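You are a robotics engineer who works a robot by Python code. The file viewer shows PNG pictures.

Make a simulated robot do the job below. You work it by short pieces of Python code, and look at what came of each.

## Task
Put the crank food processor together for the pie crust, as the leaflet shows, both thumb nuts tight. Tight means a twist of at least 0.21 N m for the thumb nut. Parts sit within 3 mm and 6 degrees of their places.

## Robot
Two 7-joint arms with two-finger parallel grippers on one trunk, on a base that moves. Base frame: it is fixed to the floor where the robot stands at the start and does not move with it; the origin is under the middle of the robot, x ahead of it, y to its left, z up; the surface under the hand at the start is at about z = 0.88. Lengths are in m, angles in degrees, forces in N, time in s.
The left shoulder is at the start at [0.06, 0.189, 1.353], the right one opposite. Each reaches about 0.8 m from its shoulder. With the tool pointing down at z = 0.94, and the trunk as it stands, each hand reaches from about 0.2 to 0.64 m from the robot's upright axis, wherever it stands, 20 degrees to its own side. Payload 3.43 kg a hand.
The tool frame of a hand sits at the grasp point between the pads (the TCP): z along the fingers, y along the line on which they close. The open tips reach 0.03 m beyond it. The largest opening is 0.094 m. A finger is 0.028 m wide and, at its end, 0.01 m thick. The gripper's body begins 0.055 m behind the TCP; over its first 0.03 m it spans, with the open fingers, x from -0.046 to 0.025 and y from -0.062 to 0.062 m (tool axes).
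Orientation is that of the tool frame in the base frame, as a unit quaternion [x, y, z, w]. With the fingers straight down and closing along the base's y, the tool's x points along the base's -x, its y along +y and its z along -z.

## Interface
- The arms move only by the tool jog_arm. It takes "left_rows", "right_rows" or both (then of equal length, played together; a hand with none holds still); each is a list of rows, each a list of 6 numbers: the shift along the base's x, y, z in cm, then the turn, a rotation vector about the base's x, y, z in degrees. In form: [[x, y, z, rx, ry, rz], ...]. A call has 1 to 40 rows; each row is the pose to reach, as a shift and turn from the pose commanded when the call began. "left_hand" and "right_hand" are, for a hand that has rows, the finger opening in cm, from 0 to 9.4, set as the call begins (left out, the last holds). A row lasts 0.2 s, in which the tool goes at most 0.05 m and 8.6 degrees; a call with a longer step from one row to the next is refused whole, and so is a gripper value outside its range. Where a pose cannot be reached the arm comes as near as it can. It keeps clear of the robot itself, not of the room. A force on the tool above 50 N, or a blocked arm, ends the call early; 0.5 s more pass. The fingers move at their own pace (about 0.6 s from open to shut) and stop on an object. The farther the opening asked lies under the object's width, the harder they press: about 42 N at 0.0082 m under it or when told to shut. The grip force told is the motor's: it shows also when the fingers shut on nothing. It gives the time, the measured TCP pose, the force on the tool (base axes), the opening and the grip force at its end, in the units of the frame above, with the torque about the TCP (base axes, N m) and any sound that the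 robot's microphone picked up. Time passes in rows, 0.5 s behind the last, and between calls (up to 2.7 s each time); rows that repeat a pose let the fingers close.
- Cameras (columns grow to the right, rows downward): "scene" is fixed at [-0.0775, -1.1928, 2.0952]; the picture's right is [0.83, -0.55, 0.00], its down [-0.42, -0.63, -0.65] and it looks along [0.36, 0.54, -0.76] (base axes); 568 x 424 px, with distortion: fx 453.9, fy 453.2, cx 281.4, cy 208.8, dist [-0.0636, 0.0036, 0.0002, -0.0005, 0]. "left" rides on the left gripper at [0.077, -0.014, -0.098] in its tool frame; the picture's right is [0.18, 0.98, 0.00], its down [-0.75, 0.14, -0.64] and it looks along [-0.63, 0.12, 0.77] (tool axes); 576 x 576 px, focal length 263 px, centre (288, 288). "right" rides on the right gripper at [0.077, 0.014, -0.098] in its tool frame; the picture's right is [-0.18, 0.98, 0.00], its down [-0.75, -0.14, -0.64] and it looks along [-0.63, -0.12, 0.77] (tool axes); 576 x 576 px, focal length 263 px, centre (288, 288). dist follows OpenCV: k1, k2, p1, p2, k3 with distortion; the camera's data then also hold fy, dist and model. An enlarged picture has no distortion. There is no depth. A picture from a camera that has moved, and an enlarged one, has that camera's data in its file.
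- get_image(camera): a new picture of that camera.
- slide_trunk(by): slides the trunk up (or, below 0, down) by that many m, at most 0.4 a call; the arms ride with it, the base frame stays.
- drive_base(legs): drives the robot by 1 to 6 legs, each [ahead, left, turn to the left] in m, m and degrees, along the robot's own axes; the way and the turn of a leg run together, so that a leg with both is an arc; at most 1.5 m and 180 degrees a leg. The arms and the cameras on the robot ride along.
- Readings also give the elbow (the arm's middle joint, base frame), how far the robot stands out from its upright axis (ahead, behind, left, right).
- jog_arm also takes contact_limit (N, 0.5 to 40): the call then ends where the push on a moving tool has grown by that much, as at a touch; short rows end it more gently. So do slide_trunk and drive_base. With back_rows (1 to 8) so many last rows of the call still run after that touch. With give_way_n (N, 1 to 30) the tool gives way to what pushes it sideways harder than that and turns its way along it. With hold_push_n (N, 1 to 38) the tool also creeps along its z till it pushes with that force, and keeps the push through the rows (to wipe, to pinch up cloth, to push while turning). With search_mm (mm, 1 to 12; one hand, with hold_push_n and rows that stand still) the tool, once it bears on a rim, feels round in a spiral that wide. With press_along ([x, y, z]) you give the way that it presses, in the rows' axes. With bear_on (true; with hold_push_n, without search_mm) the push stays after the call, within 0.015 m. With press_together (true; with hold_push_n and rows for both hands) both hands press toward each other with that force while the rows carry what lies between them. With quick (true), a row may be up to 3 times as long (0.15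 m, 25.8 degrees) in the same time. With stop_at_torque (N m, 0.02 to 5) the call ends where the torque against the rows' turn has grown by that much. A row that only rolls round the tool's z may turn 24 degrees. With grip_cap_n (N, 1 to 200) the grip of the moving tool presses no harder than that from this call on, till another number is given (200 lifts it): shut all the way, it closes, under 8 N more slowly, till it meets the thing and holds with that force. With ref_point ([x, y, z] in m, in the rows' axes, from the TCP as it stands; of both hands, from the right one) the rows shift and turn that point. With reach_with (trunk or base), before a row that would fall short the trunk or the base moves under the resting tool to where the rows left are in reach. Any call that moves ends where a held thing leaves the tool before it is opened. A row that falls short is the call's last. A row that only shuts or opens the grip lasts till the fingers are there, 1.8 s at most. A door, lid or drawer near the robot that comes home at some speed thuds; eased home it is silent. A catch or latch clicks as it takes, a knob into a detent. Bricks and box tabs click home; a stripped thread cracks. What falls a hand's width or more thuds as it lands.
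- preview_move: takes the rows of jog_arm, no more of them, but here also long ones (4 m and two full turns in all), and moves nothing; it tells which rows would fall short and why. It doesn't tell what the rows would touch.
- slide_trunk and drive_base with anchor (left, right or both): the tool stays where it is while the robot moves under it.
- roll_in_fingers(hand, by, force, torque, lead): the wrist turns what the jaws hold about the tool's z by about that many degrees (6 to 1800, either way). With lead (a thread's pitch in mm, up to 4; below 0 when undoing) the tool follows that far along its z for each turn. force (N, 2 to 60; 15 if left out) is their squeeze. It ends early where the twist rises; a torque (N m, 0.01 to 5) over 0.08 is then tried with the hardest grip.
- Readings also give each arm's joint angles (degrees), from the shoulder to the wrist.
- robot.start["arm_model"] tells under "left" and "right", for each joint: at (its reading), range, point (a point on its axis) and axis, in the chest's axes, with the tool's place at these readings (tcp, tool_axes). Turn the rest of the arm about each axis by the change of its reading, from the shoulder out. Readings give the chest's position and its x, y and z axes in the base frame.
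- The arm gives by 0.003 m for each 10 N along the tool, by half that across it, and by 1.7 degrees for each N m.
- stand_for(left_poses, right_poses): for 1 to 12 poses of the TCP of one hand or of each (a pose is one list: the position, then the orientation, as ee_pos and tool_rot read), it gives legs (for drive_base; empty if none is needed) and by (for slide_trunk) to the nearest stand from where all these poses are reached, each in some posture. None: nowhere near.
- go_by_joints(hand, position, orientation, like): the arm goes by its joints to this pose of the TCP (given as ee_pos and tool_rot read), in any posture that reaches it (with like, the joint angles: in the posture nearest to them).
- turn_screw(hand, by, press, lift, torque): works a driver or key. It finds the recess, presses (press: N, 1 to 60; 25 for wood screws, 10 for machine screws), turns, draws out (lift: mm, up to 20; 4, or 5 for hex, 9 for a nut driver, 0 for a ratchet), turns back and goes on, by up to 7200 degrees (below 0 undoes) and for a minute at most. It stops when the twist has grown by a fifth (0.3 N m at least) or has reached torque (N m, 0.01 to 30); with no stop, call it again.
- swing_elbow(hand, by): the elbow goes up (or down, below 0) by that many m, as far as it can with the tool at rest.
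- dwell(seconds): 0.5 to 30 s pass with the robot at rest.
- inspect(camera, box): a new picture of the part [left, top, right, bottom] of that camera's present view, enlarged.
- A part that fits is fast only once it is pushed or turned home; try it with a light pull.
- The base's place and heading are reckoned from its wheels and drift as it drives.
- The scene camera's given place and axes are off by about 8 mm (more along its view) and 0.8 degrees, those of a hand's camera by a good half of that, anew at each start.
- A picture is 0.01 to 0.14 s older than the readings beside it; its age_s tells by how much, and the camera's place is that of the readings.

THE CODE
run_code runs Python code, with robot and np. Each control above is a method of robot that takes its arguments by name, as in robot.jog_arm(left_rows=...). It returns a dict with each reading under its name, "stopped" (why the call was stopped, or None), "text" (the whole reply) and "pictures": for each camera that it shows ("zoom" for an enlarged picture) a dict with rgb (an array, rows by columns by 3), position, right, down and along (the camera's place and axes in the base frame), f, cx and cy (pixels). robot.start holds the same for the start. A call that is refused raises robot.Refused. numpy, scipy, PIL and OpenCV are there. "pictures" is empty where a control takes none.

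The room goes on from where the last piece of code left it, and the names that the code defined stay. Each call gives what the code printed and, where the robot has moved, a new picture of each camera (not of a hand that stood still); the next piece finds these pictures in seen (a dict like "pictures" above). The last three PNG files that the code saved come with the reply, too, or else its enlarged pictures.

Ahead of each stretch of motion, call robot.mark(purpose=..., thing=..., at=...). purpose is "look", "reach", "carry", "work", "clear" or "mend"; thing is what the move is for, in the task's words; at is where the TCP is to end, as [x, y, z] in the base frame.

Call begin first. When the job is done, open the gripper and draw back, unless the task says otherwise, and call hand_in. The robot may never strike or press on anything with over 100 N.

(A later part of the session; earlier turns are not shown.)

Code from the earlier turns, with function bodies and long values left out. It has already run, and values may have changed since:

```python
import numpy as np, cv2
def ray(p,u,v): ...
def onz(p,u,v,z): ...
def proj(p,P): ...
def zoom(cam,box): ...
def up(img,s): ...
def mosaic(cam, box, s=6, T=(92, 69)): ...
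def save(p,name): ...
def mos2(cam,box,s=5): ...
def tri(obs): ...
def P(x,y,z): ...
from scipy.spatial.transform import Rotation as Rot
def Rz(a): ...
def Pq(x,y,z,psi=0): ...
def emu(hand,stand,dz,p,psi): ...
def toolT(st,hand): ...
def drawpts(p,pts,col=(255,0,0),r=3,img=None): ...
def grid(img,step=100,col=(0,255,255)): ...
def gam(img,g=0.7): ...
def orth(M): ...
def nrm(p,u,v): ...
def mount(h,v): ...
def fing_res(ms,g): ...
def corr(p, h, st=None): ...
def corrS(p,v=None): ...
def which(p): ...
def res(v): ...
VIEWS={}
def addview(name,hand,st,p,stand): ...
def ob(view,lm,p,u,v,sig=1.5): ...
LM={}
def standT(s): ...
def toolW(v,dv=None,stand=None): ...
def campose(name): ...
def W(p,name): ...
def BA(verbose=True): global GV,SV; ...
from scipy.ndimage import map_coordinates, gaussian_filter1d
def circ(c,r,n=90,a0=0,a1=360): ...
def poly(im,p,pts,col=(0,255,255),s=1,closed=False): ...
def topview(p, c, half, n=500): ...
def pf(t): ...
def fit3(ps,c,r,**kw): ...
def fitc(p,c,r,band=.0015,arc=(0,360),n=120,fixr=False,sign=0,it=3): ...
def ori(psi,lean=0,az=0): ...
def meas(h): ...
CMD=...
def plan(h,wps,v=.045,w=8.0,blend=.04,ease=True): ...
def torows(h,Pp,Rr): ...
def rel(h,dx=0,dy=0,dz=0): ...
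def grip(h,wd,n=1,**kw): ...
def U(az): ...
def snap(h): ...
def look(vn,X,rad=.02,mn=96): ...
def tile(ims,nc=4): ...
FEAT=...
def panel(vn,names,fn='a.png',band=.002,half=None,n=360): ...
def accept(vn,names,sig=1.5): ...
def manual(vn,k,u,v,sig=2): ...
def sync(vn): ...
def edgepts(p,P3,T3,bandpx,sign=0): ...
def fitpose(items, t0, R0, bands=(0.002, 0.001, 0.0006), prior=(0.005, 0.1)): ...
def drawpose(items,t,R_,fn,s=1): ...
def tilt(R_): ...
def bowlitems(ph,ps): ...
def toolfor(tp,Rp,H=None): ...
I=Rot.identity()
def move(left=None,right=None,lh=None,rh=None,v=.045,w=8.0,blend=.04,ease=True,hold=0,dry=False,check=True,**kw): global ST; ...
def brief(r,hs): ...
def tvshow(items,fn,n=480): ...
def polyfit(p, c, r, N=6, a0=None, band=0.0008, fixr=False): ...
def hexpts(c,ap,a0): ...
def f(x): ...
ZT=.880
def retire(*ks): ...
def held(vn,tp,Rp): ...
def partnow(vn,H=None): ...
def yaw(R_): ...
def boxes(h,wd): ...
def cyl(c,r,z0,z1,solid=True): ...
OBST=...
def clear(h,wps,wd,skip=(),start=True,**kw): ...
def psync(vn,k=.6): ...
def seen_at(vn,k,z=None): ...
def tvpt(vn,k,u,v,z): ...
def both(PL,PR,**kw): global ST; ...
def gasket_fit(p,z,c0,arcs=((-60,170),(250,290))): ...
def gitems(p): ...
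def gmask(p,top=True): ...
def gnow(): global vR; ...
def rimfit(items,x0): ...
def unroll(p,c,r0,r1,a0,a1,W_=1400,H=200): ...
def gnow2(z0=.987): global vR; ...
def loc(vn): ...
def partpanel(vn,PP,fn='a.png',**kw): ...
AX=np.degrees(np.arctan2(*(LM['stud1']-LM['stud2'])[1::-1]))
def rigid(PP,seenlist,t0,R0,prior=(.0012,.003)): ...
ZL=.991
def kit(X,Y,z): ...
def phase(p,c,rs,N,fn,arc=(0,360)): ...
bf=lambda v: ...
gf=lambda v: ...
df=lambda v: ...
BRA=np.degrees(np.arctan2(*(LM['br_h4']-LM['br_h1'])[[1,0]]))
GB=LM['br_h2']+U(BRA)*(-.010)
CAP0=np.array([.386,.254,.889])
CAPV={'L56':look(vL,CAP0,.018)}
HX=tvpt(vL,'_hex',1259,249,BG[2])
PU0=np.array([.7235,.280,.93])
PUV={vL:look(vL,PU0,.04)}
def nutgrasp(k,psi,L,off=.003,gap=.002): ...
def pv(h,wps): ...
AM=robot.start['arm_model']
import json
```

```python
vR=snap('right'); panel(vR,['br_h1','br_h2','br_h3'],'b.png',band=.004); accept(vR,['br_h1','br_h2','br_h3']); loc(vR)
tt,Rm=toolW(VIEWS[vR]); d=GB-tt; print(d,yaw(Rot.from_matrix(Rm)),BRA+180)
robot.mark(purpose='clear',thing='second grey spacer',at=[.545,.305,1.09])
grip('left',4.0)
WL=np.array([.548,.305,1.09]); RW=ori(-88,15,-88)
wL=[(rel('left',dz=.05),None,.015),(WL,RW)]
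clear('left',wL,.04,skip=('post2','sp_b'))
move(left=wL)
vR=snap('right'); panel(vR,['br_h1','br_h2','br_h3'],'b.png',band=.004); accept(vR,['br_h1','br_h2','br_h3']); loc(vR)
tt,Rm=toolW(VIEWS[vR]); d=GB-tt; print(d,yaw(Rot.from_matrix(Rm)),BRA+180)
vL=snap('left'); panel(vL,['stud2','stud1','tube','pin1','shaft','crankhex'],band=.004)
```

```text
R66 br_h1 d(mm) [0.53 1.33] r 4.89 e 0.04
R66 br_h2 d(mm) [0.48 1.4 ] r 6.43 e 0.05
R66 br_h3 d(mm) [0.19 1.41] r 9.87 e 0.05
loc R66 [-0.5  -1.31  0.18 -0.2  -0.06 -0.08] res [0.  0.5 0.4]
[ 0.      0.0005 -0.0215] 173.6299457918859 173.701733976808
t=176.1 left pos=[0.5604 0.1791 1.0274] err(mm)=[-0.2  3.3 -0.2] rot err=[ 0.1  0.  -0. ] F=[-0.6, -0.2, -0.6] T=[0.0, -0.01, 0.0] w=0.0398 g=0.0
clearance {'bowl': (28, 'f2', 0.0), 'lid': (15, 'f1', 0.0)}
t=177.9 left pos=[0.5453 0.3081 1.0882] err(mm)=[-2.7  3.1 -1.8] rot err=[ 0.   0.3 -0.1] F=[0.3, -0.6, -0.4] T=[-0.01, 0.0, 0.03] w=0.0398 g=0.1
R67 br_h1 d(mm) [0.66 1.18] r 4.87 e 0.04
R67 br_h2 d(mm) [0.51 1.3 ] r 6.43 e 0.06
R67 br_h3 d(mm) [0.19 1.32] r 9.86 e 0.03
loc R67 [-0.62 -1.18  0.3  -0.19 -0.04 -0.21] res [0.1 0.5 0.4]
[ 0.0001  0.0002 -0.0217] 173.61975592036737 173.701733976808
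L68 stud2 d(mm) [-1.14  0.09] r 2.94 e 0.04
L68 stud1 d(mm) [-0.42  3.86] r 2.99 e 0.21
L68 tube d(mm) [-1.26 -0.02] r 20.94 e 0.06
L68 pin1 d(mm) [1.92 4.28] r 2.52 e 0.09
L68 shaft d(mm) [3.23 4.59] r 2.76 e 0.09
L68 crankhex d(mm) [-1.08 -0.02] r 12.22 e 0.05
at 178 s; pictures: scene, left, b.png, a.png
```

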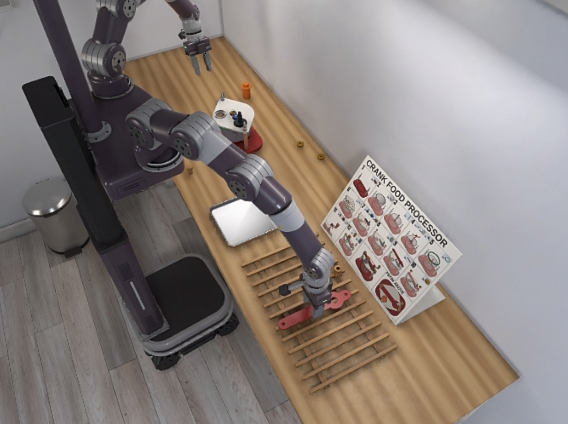

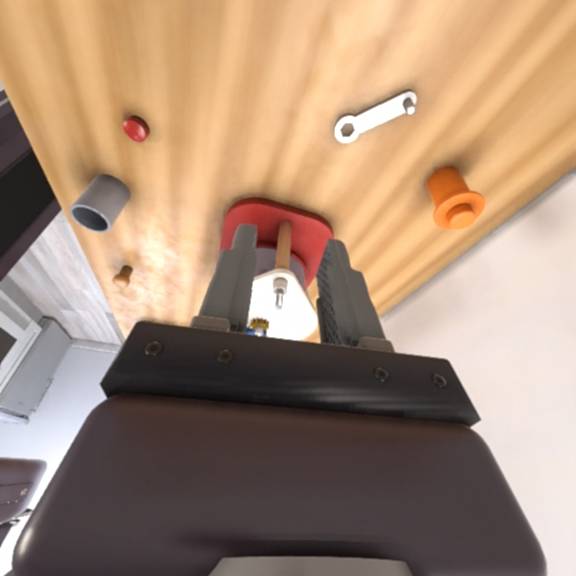

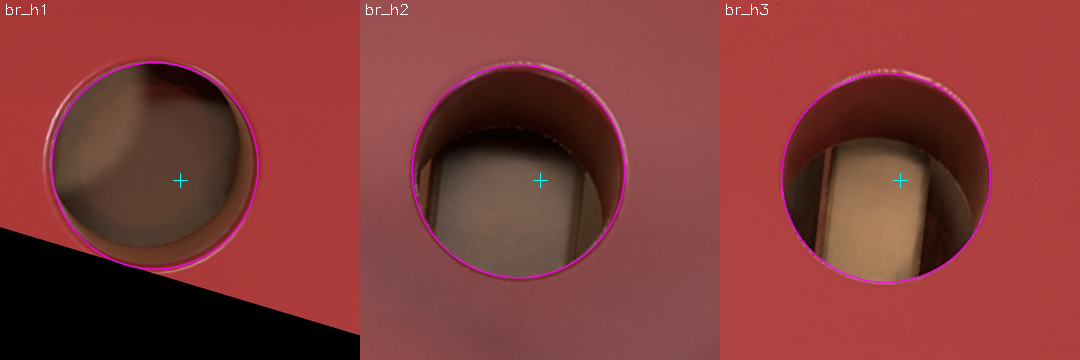

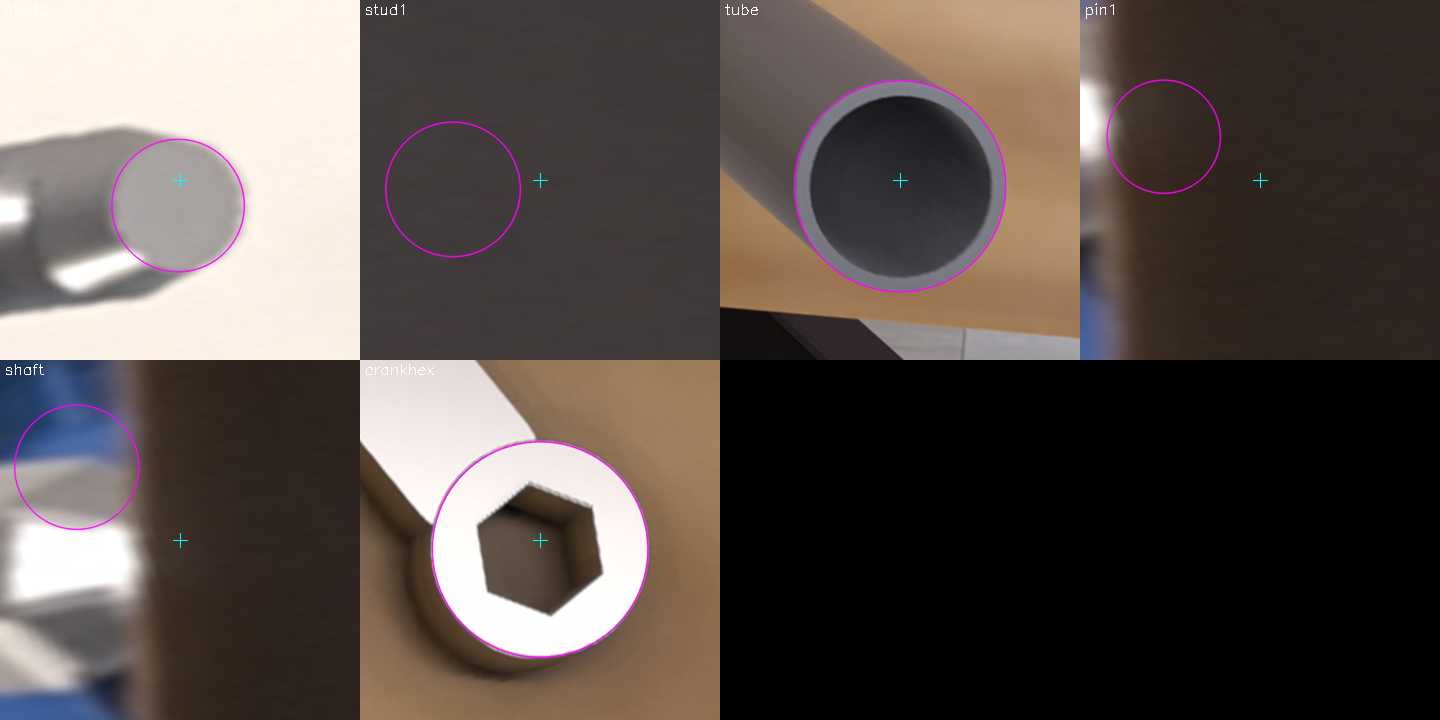

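```python
accept(vL,['stud2','tube','crankhex']); loc(vL); PUV[vL]=look(vL,PU0,.04); CAPV[vL]=look(vL,CAP0,.018)
GB=GB+U(BRA)*(-.005); d=GB-tt
robot.mark(purpose='reach',thing='red bridge',at=[float(x) for x in GB])
move(right=[(rel('right',d[0],d[1],d[2]+.0006),None)],v=.012)
grip('right',0,2)
vR=snap('right'); save(VIEWS[vR]['pic'],'h.png'); panel(vR,['br_h1','br_h2','br_h3'],'b.png',band=.004)
for k in ['br_h1','br_h2','br_h3']: print(k,seen_at(vR,k))
```

```text
loc L68 [ 0.97 -0.01  0.01  0.03 -0.49  0.5 ] res [0.3 0.2 0.1]
t=179.0 right pos=[ 0.3427 -0.7319  0.9267] err(mm)=[ 0.1  1.4 -0.5] rot err=[ 0.1 -0.  -0.1] F=[1.0, 0.3, 0.6] T=[-0.03, 0.0, 0.0] w=0.0427 g=0.1
t=179.8 right pos=[ 0.3427 -0.7323  0.927 ] err(mm)=[ 0.1  1.  -0.2] rot err=[ 0.1  0.1 -0.1] F=[-0.4, 0.3, 0.3] T=[0.0, 0.02, -0.01] w=0.031 g=42.0
R69 br_h1 d(mm) [0.04 0.56] r 4.95 e 0.03
R69 br_h2 d(mm) [0.43 0.56] r 6.42 e 0.05
R69 br_h3 d(mm) [-0.03  0.86] r 9.74 e 0.06
br_h1 [ 0.2533 -0.723   0.9009]
br_h2 [ 0.3578 -0.7345  0.901 ]
br_h3 [ 0.4209 -0.7413  0.901 ]
at 180 s; pictures: scene, right, h.png, b.png
```

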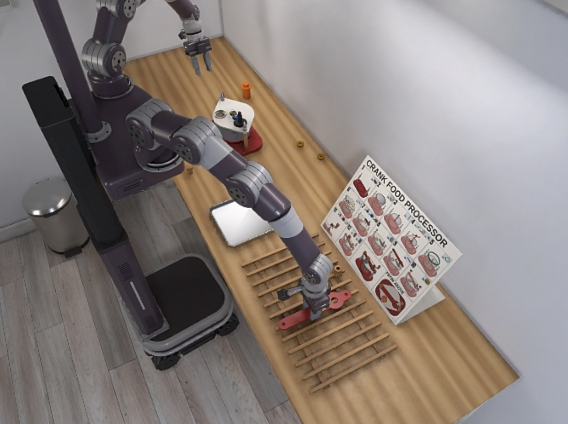

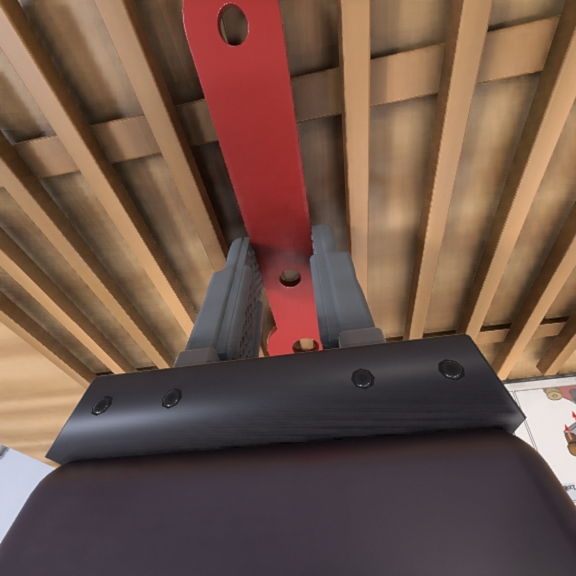

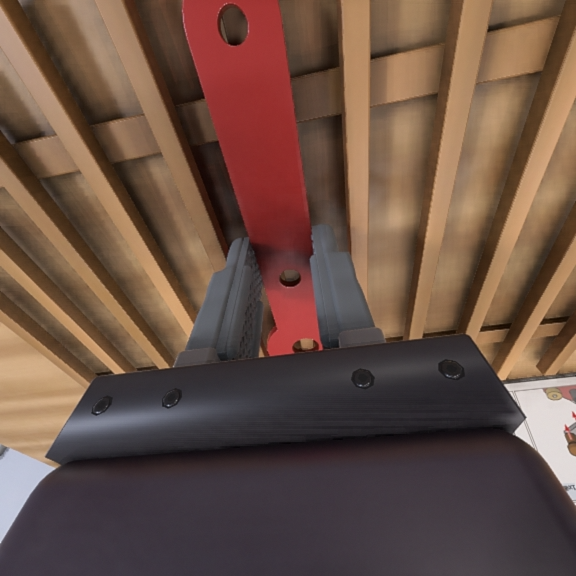

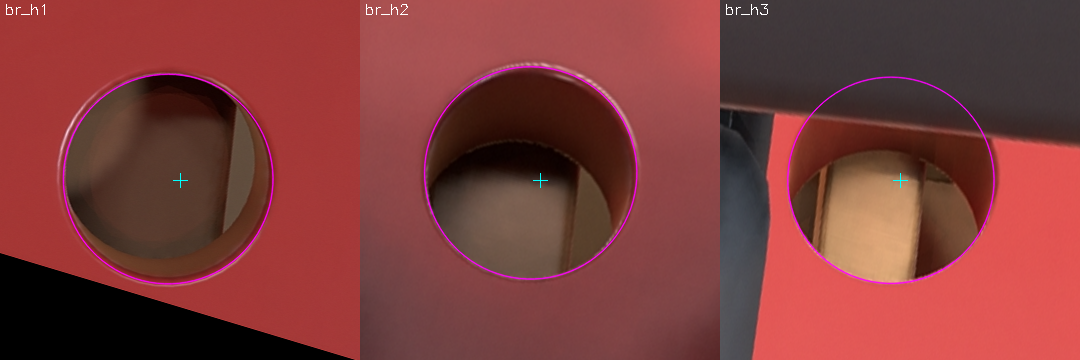

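```python
h1,h2=seen_at(vR,'br_h1'),seen_at(vR,'br_h2'); ya=np.degrees(np.arctan2(*(h2-h1)[[1,0]]))
BP={'b1':[-.1049,0,0],'b2':[0,0,0],'b3':[.0639,0,0],'b4':[.1049,0,0]}; FEAT.update(b1=.0049,b2=.0064,b3=.0099,b4=.0049)
HELD=held(vR,(h1+U(ya)*.1049+h2)/2,Rz(ya)); print(ya,HELD[0])
retire('br_h1','br_h2','br_h3','br_h4')
tp,Rt=toolfor(kit(0,0,1.059),Rz(AX)); print(tp,yaw(Rt),tilt(Rt))
robot.mark(purpose='carry',thing='red bridge',at=[float(tp[0]),float(tp[1]),1.036])
wps=[(rel('right',dz=.08),None,.04),(np.array([.42,-.42,1.08]),ori(-48),.15),(np.array([.535,-.05,1.115]),Rt,.06),(tp+[0,-.001,.022],Rt,.02),(tp+[0,-.001,0],Rt)]
Pp,Rr=plan('right',wps,v=.008,w=3,ease=False)
BPTS=np.array([[X,Y,z] for X in np.arange(-.121,.122,.006) for Y in (-.016,0,.016) for z in(-.006,)]+[[.064+.028*np.cos(a),.028*np.sin(a),-.006] for a in np.arange(0,6.3,.3)])
from scipy.spatial import cKDTree
for k in ('biggear','post1','post2'):
    T_=cKDTree(OBST[k]); print(k,min(T_.query(p+R_.apply(HELD[0]+HELD[1].apply(BPTS)))[0].min() for p,R_ in zip(Pp[:-3],Rr[:-3])))
move(right=wps,dry=True)
```

```text
-6.262546284416655 [-0.0142  0.      0.0257]
[0.5521 0.0907 1.0848] 84.81267334216503 [0.14 0.13]
biggear 0.027995785211142318
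post1 0.0456428994740114
post2 0.045642591874764576
23 rows every row is in reach
at 180 s; pictures: scene
```

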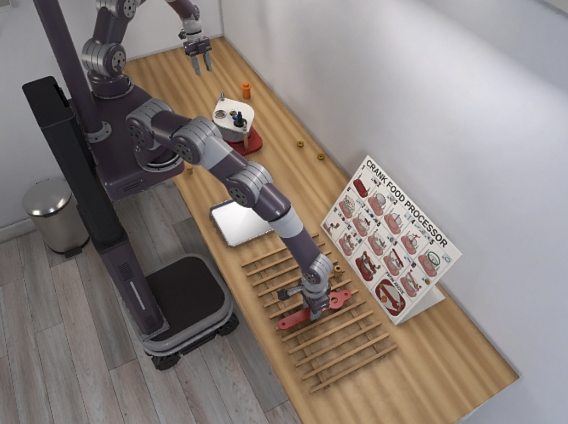

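```python
move(right=wps)
vR=snap('right'); vL=snap('left'); save(np.hstack([VIEWS[vL]['pic']['rgb'],VIEWS[vR]['pic']['rgb']]),'h.png')
t,R_=partnow(vR)
for k,X in BP.items(): LM[k]=t+R_.apply(X)
panel(vR,['b1','b2','b3','stud2','nut1','nut2','collar','tube'],'a.png',band=.003)
panel(vL,['stud2','tube','crankhex','b1'],'b.png',band=.005)
```

```text
t=185.5 right pos=[0.5524 0.0908 1.0833] err(mm)=[ 0.3  1.1 -1.5] rot err=[ 0.  -0.2  0.1] F=[-0.1, 0.6, -1.0] T=[0.01, 0.02, 0.03] w=0.031 g=42.4
R70 b1 d(mm) [-0.14 -0.07] r 4.97 e 0.03
R70 b2 d(mm) [-0.05 -0.14] r 6.39 e 0.09
R70 b3 d(mm) [0.03 0.01] r 10.02 e 0.04
R70 stud2 d(mm) [0.17 0.96] r 2.87 e 0.09
R70 nut1 d(mm) [ 1.24 -0.51] r 4.29 e 0.0
R70 nut2 d(mm) [ 1.06 -0.21] r 4.22 e 0.08
R70 collar d(mm) [-2.25  0.67] r 23.94 e 0.18
R70 tube d(mm) [0.62 0.11] r 20.88 e 0.08
L71 stud2 d(mm) [0.27 0.82] r 2.86 e 0.04
L71 tube d(mm) [-0.08  0.58] r 20.95 e 0.06
L71 crankhex d(mm) [0.23 0.82] r 12.24 e 0.05
L71 b1 d(mm) [-0.59  0.99] r 4.78 e 0.04
at 186 s; pictures: scene, right, h.png, a.png, b.png
```

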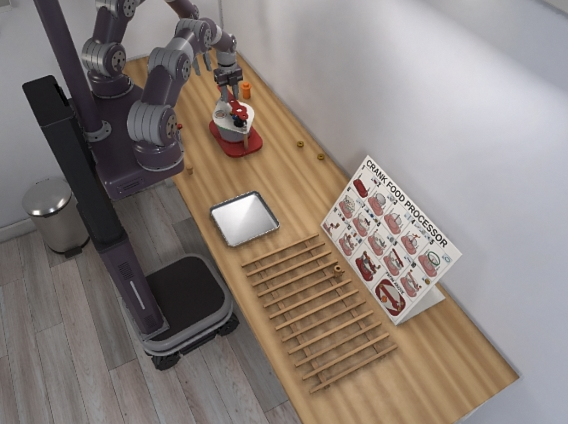

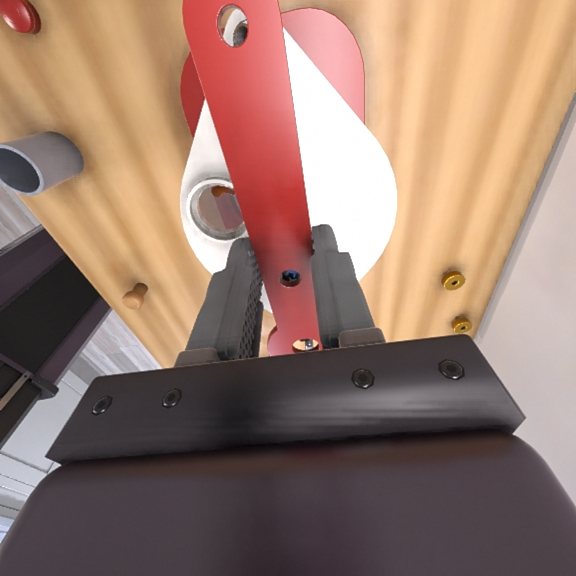

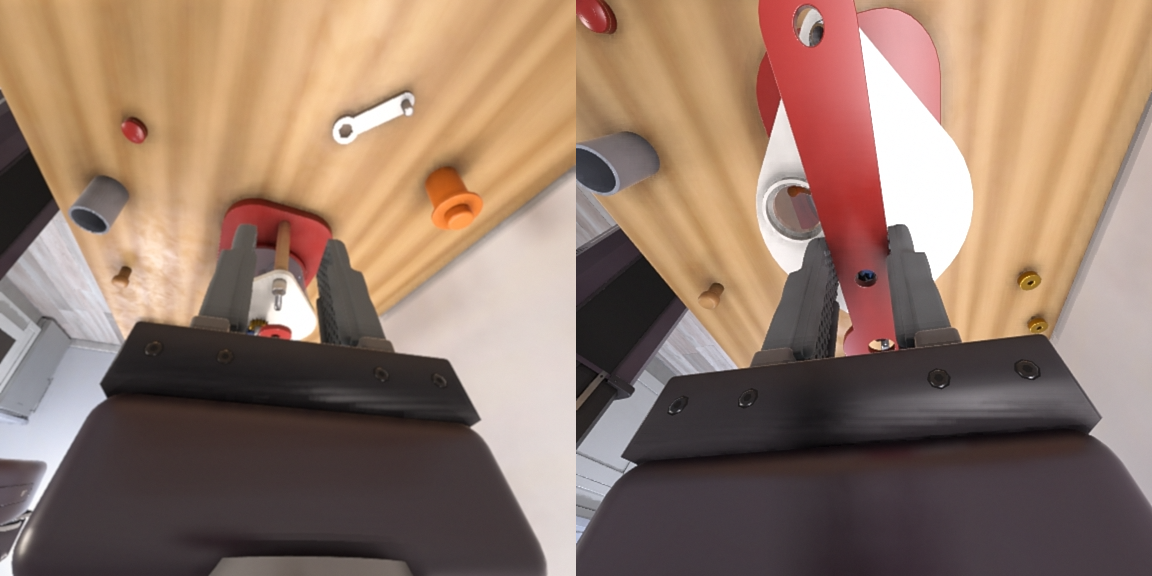

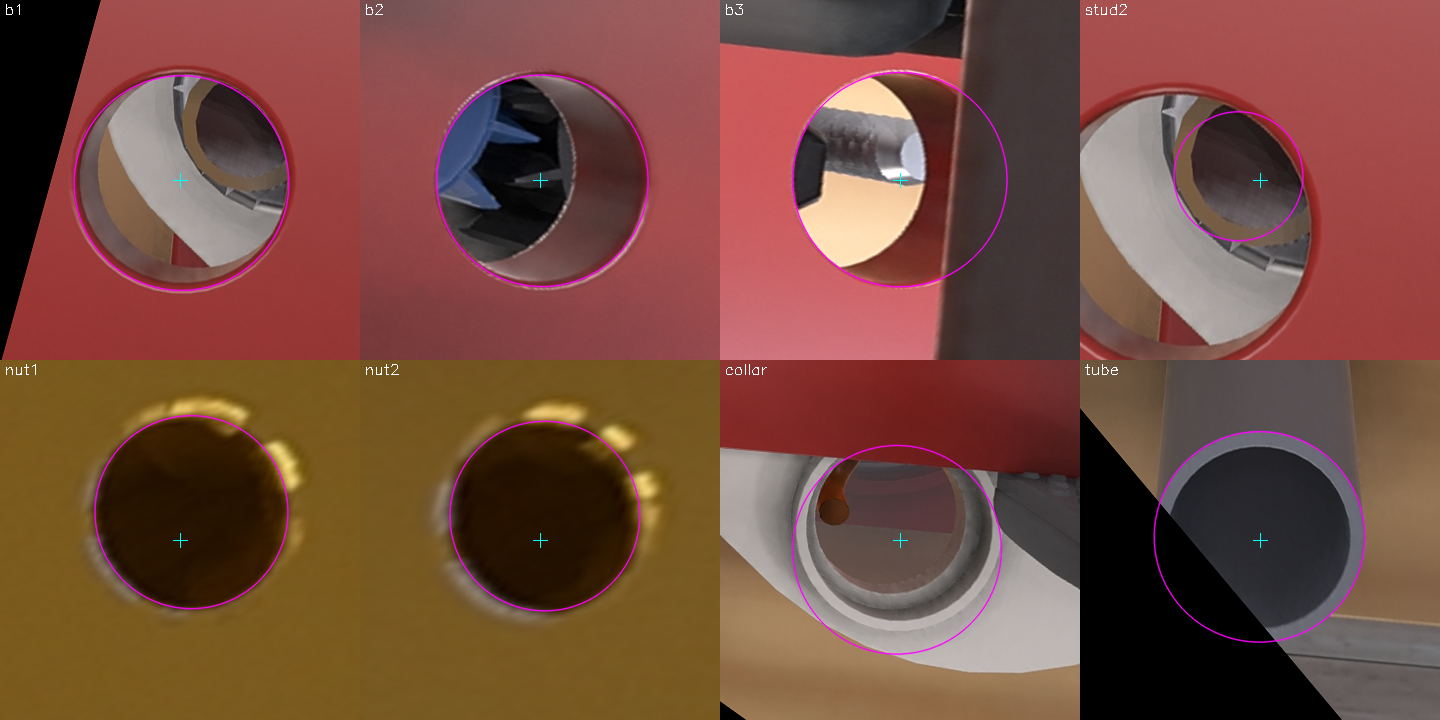

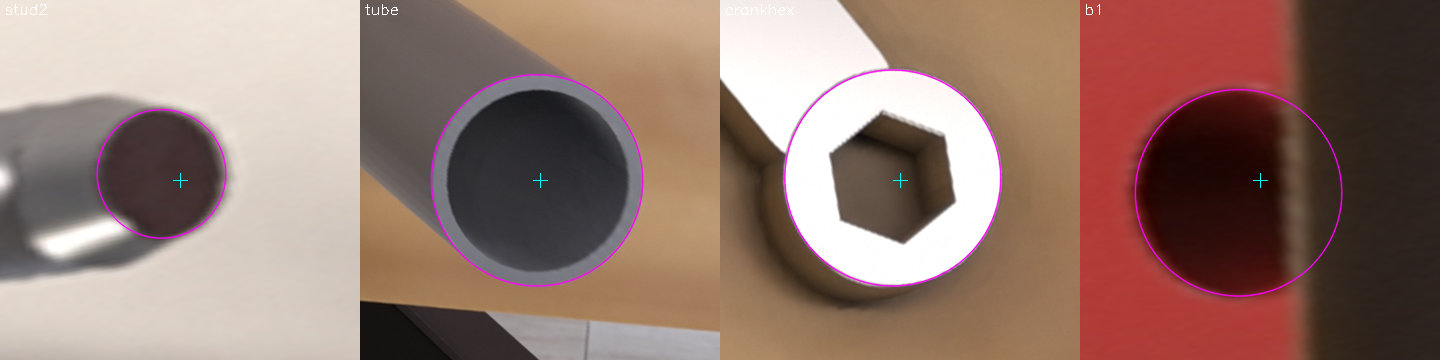

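```python
accept(vR,['nut1','nut2','tube']); manual(vR,'stud2',1261,159,2.5); accept(vL,['stud2','tube','crankhex']); loc(vL)
panel(vR,['stud1'],'a.png',band=.002); loc(vR)
t0,R0=partnow(vR)
t,R_=rigid(BP,[(vR,'b1',.00015),(vR,'b2',.00015),(vR,'b3',.0003),(vL,'b1',.0003)],t0,R0,prior=(.0007,.006))
print('b1',(t+R_.apply(BP['b1'])-LM['stud2'])*1000,'b4',(t+R_.apply(BP['b4'])-LM['stud1'])*1000,'b3-hex',(t+R_.apply(BP['b3'])-HX)*1000,tilt(R_),yaw(R_)-AX)
print('by hold',(t0+R0.apply(BP['b1'])-LM['stud2'])*1000,(t0+R0.apply(BP['b4'])-LM['stud1'])*1000,tilt(R0))
print('stud1 seen',seen_at(vR,'stud1')-LM['stud1'])
save(look('S',kit(.05,0,1.04),.07),'b.png')
```

```text
loc L71 [-0.23 -0.75 -0.08 -0.28 -0.35  0.08] res [0.4 0.4 0.3]
R70 stud1 d(mm) [0.25 2.44] r 2.79 e 0.08
loc R70 [-0.89  0.05 -0.35 -0.34  0.28  0.23] res [0.5 0.3 0.3 0.4]
res [ 0.4 -0.2  0.   0.  -0.   0.1 -1.1 -0.1 -0.  -0.1  0.1  0.3 -0.   0.1]
b1 [-0.0257 -0.1125 29.9465] b4 [ 0.5354 -0.0878 29.7816] b3-hex [ 0.8461  0.9284 11.6024] [-0.21 -0.04] 0.15204322946637205
by hold [ 0.0556 -0.0145 29.7203] [ 0.5232  0.0182 29.8988] [-0.2   0.05]
stud1 seen [-0.0006  0.0029  0.    ]
at 186 s; pictures: a.png, b.png
```

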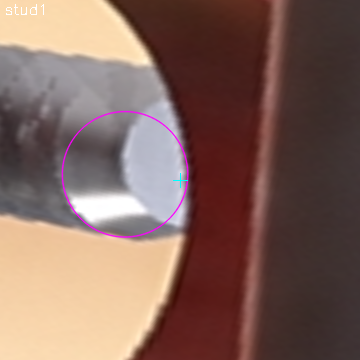

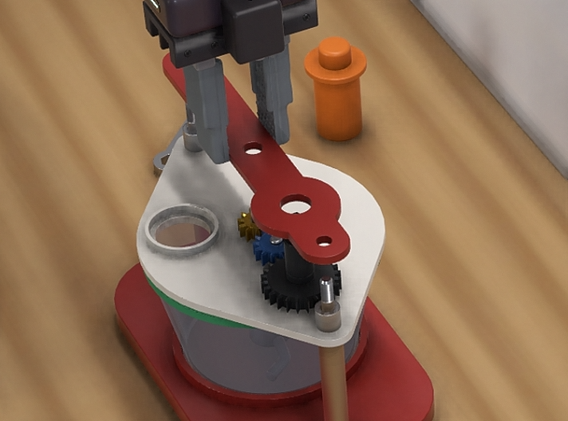

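```python
HELD=held(vR,t,R_); dz=1.0102-t[2]
R1=Rz(-.12)*CMD['right'][1]
move(right=[(rel('right',-.0002,0,-.008),R1,.002),(rel('right',-.0002,0,dz),R1)],v=.005,contact_limit=6)
vR=snap('right'); vL=snap('left'); save(np.hstack([VIEWS[vL]['pic']['rgb'],VIEWS[vR]['pic']['rgb']]),'h.png')
t,R_=partnow(vR)
for k,X in BP.items(): LM[k]=t+R_.apply(X)
print(t)
panel(vR,['b1','b2','stud2','nut1','nut2','tube','shaft'],'a.png',band=.003)
save(np.hstack([cv2.resize(look('S',kit(.05,0,1.02),.07)['rgb'],(768,576)),look(vL,LM['stud2']-[0,0,.02],.03)['rgb']]),'b.png')
```

```text
t=187.9 right pos=[0.5519 0.0906 1.0371] err(mm)=[-0.   0.9 -0.5] rot err=[ 0.  -0.2  0.1] F=[-0.9, 1.0, 0.3] T=[-0.05, -0.01, 0.0] w=0.031 g=41.8
[0.5515 0.0762 1.0117]
R72 b1 d(mm) [ 0.19 -0.12] r 4.81 e 0.01
R72 b2 d(mm) [ 0.07 -0.05] r 6.46 e 0.05
R72 stud2 d(mm) [0.71 0.27] r 2.96 e 0.02
R72 nut1 d(mm) [ 0.12 -0.04] r 4.28 e 0.01
R72 nut2 d(mm) [-0.33  0.28] r 4.32 e 0.07
R72 tube d(mm) [-3.09 -3.12] r 20.99 e 0.29
R72 shaft d(mm) [0.48 0.6 ] r 2.75 e 0.06
at 188 s; pictures: scene, right, h.png, a.png, b.png
```

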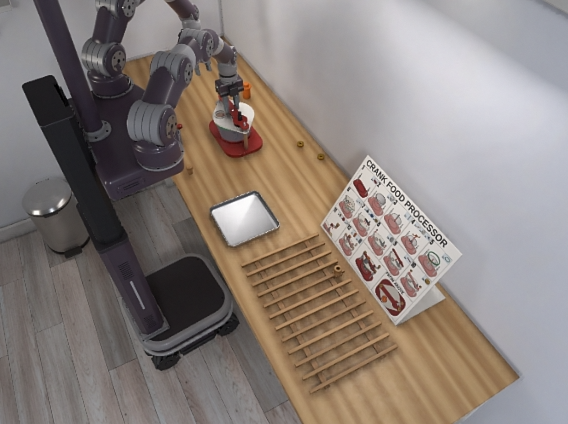

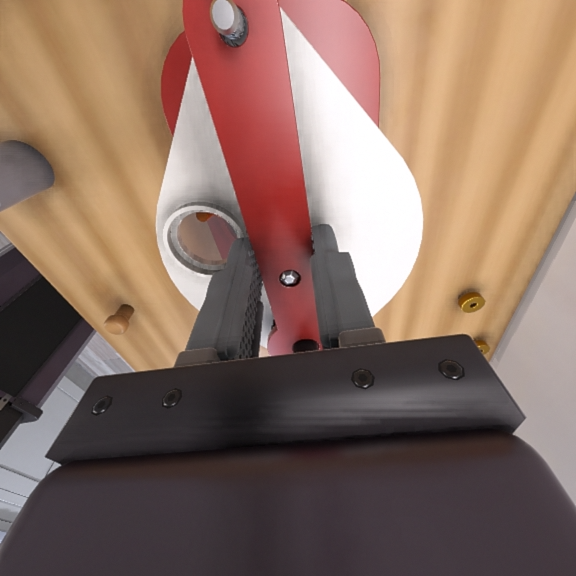

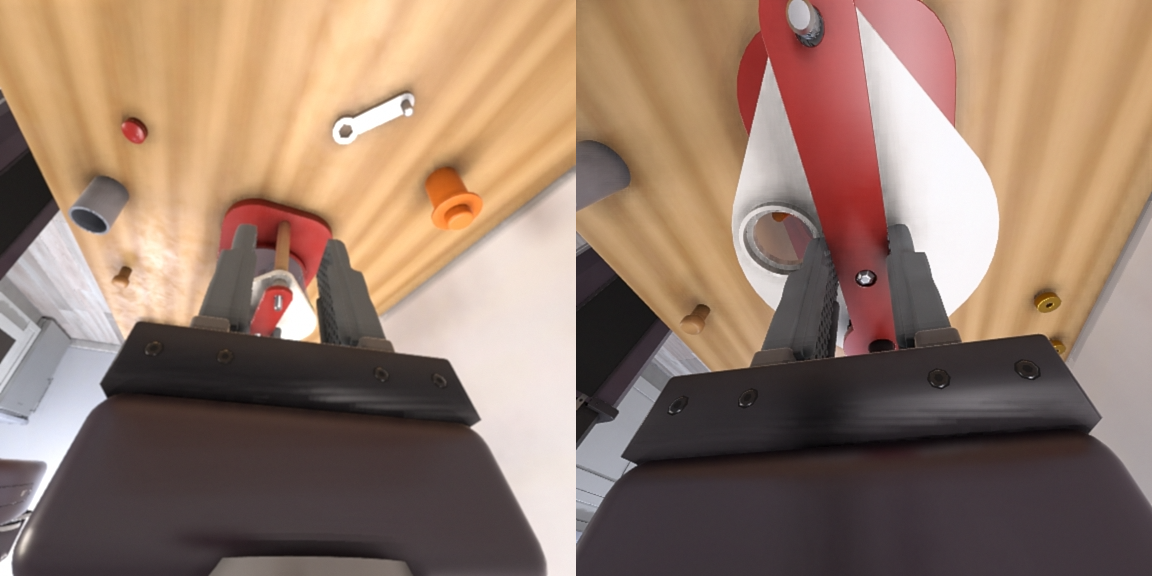

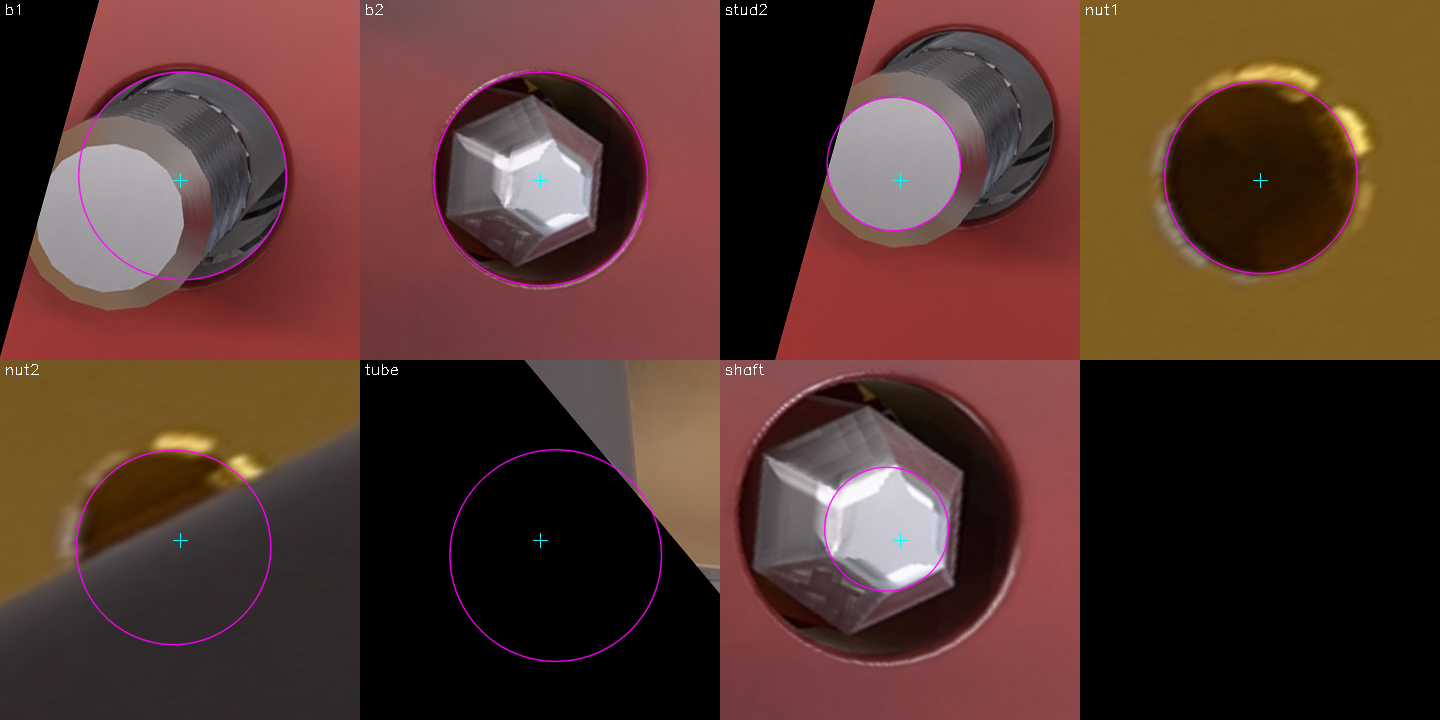

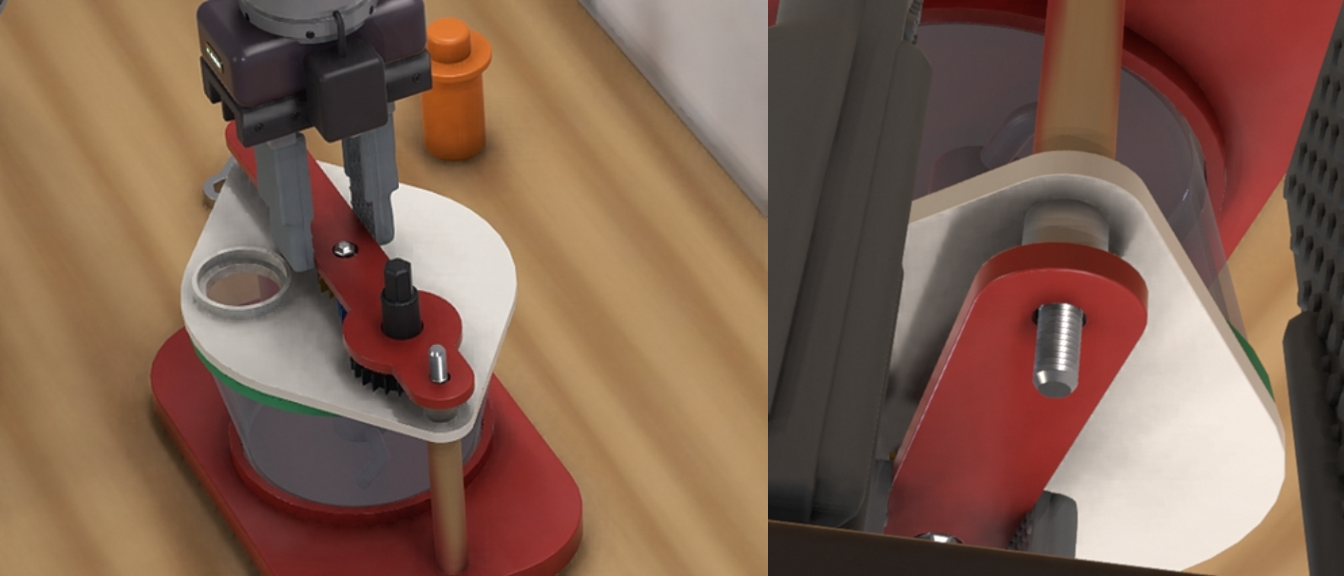

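```python
pz=look(vL,LM['stud2']-[0,0,.009],.012,mn=40)
u_=np.array(pz['position'])-LM['stud2']; u_[2]=0; u_/=np.linalg.norm(u_)
zs=np.arange(1.008,1.0275,.00005); sig=0
for a in (-30,-15,0,15,30):
    Pn=np.array([[*(LM['stud2'][:2]+.004*Rz(a).apply(u_)[:2]),z] for z in zs]); uv=proj(pz,Pn)-.5
    s_=map_coordinates(pz['rgb'].astype(float).sum(2),[uv[:,1],uv[:,0]],order=1); s_=s_-gaussian_filter1d(s_,30)
    m=(zs>1.0125)&(zs<1.024); pp=np.arange(.0007,.0031,.00001); sig=sig+np.array([abs((s_[m]*np.exp(2j*np.pi*zs[m]/q)).sum()) for q in pp])
print('pitch',pp[sig.argmax()]); save(pz,'a.png')
OBST['bridge']=np.array([kit(X,Y,1.010) for X,Y,z in BPTS]); OBST.pop('nut2',None)
for psi in (-1.4,28.6):
  for L in (18,19,20,21):
    GN,RN=nutgrasp('nut1',psi,L,off=.002,gap=.002)
    wps=[(rel('right',dz=.06),None,.02),(np.array([.63,-.05,1.10]),ori(-40,3,-40),.06),(GN+[-.012,0,.11],RN,.04),(GN+[0,0,.025],RN,.005),(GN,RN)]
    print(psi,L,GN,end=' '); move(right=wps,dry=True)
  clear('right',wps,.04,skip=('bridge','lid','collar','gold','shaft'))
```

```text
pitch 0.0012600000000000016
-1.4 18 [ 0.7322 -0.1139  0.9149] 18 rows every row is in reach
-1.4 19 [ 0.7318 -0.1139  0.9149] 18 rows every row is in reach
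-1.4 20 [ 0.7314 -0.1139  0.915 ] 18 rows every row is in reach
-1.4 21 [ 0.7309 -0.1139  0.915 ] 18 rows every row is in reach
clearance {'pin1': (30, 'f1', 0.0), 'blue': (22, 'f1', 0.0), 'biggear': (23, 'f2', 0.23)}
28.6 18 [ 0.733  -0.1171  0.9149] 21 rows every row is in reach
28.6 19 [ 0.7326 -0.1173  0.9149] 21 rows every row is in reach
28.6 20 [ 0.7322 -0.1175  0.915 ] 21 rows every row is in reach
28.6 21 [ 0.7318 -0.1177  0.915 ] 21 rows every row is in reach
clearance {'pin1': (30, 'f1', 0.0), 'blue': (22, 'f1', 0.0), 'biggear': (23, 'f2', 0.2), 'wall': (21, 'body', 0.97)}
at 188 s; pictures: scene, a.png
```

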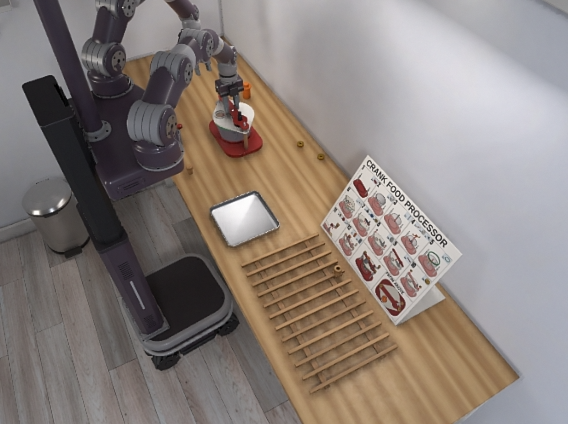

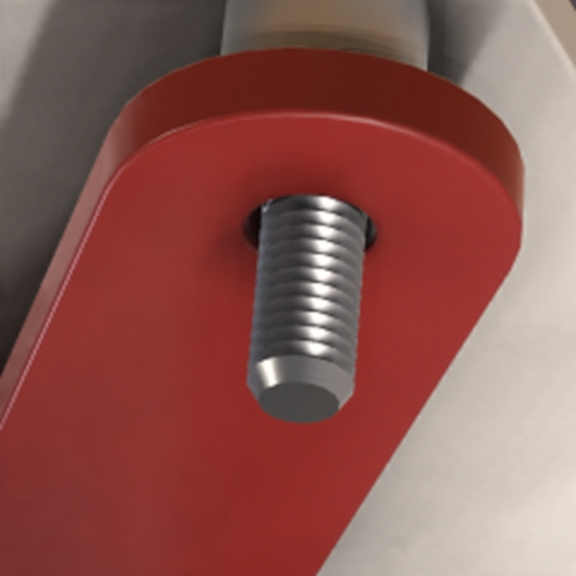

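```python
GN,RN=nutgrasp('nut1',-1.4,18.5,off=.002,gap=.002)
wps=[(rel('right',dz=.06),None,.02),(np.array([.63,-.05,1.10]),ori(-40,3,-40),.06),(GN+[-.012,0,.11],RN,.04),(GN+[0,0,.022],RN)]
R2=ori(40,18.5,40); T2=LM['stud2']+[0,0,.032]-U(40)*.007
print(pv('right',[w[:2] if w[1] is not None else (w[0],CMD['right'][1]) for w in wps]+[(GN,RN),(GN+[-.01,0,.15],RN),(T2+[0,0,.04],R2),(T2,R2)]))
robot.mark(purpose='clear',thing='red bridge',at=[float(x) for x in rel('right',dz=.06)])
grip('right',4.0)
robot.mark(purpose='reach',thing='first thumb nut',at=[float(x) for x in GN])
move(right=wps)
vR=snap('right'); save(VIEWS[vR]['pic'],'h.png'); panel(vR,['nut1','nut2'],'a.png',band=.004); accept(vR,['nut1','nut2']); loc(vR)
tt,Rm=toolW(VIEWS[vR]); d=GN-tt; print(d,(Rot.from_matrix(Rm)*RN.inv()).as_rotvec(degrees=True))
p=look(vR,LM['nut1'],.02); cc,rr,aa,im0=polyfit(p,LM['nut1'],.0131,12,28.6,band=.0003); print(cc,rr,aa); save(np.hstack([cv2.resize(im0,(576,576)),p['rgb']]),'b.png')
```

```text
every row is in reach
t=188.8 right pos=[0.5524 0.0905 1.0361] err(mm)=[ 0.5  0.8 -1.5] rot err=[-0.1 -0.2  0.1] F=[0.5, -0.5, -0.8] T=[-0.01, -0.04, 0.02] w=0.0397 g=0.0
t=192.6 right pos=[ 0.731  -0.1138  0.9352] err(mm)=[-1.   0.1 -1.7] rot err=[-0.   0.2  0.1] F=[0.0, 0.3, 0.5] T=[0.01, -0.02, -0.03] w=0.0397 g=0.0
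R74 nut1 d(mm) [1.41 0.7 ] r 4.34 e 0.02
R74 nut2 d(mm) [1.13 1.29] r 4.31 e 0.0
loc R74 [-1.57 -0.7   0.26 -0.54  0.07 -0.32] res [0.5 0.7]
[ 0.0012  0.0006 -0.0204] [-0.1051  0.1594  0.0232]
[ 0.7383 -0.1141  0.8928] 0.013469593856139668 28.282059504959122
at 193 s; pictures: scene, right, h.png, a.png, b.png
```

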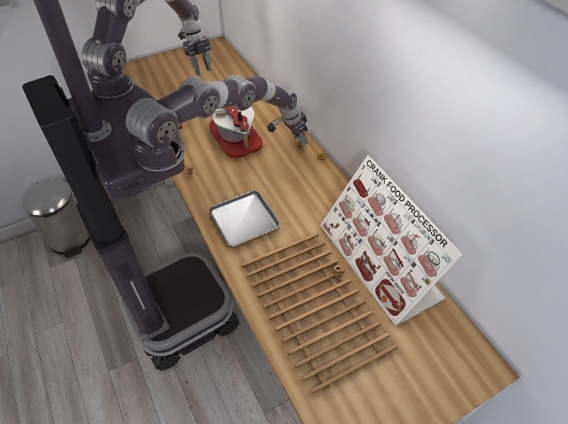

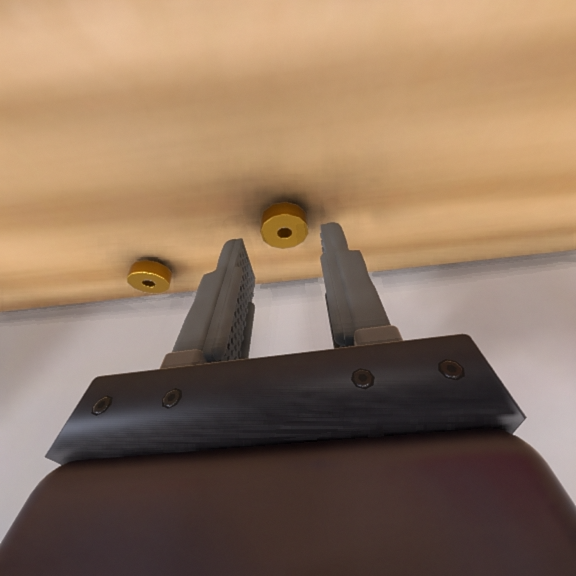

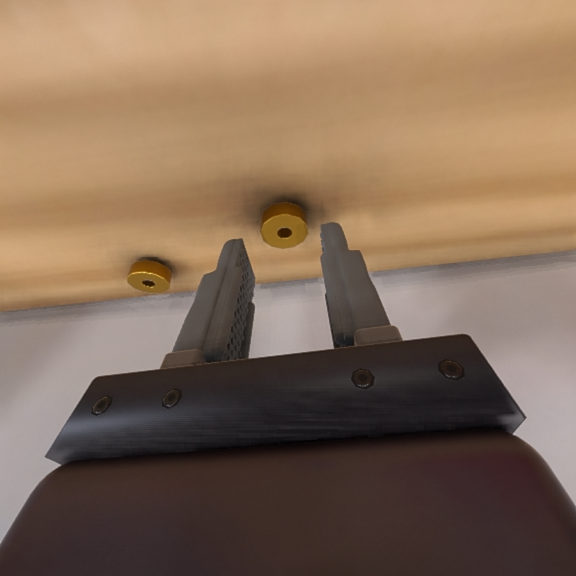

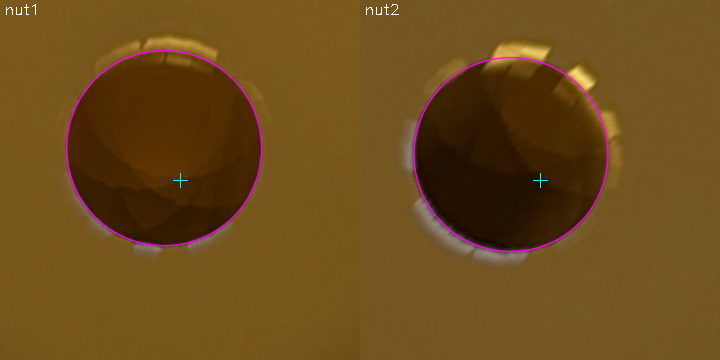

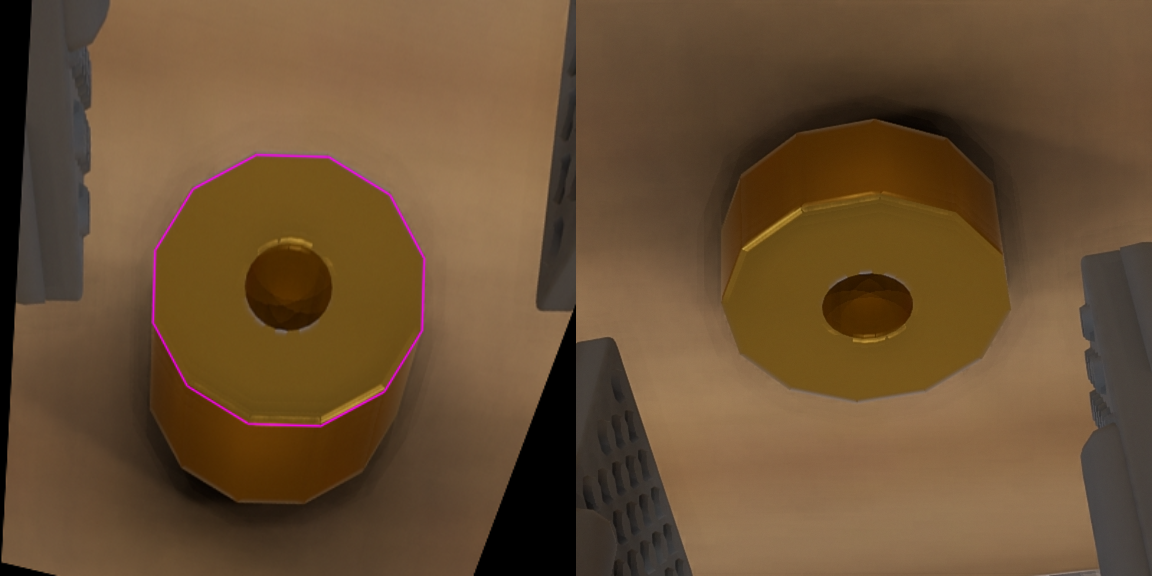

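```python
move(right=[(rel('right',d[0]*.6,d[1]*.6,d[2]+.0005),None)],v=.01,contact_limit=6)
grip('right',0,2)
vR=snap('right'); save(VIEWS[vR]['pic'],'h.png'); panel(vR,['nut1','nut2'],'a.png',band=.003); accept(vR,['nut2']); accept(vR,['nut1'],5); loc(vR)
cs=seen_at(vR,'nut1'); print(cs-LM['nut1']); HELD=held(vR,cs,I); print(HELD[0])
save(np.hstack([look(vR,cs,.025)['rgb'],cv2.resize(look('S',LM['nut2'],.02)['rgb'],(768,576))]),'b.png')
```

```text
t=194.0 right pos=[ 0.7336 -0.1124  0.9153] err(mm)=[ 0.8  1.2 -1.7] rot err=[-0.  -0.  -0.1] F=[0.7, 0.1, 0.4] T=[-0.08, 0.04, -0.02] w=0.0397 g=0.1
t=195.4 right pos=[ 0.7332 -0.1129  0.9154] err(mm)=[ 0.4  0.7 -1.6] rot err=[-0.  -0.  -0.1] F=[-0.4, -1.1, -0.4] T=[-0.01, 0.01, 0.01] w=0.0263 g=42.0
R75 nut1 d(mm) [0.21 0.85] r 4.33 e 0.02
R75 nut2 d(mm) [-0.01  1.73] r 4.29 e 0.03
loc R75 [-0.73 -0.89  0.48 -0.3  -0.01 -0.38] res [0.5 0.3]
[ 0.0001 -0.0001  0.    ]
[ 0.002  -0.0001  0.0233]
at 195 s; pictures: scene, right, h.png, a.png, b.png
```

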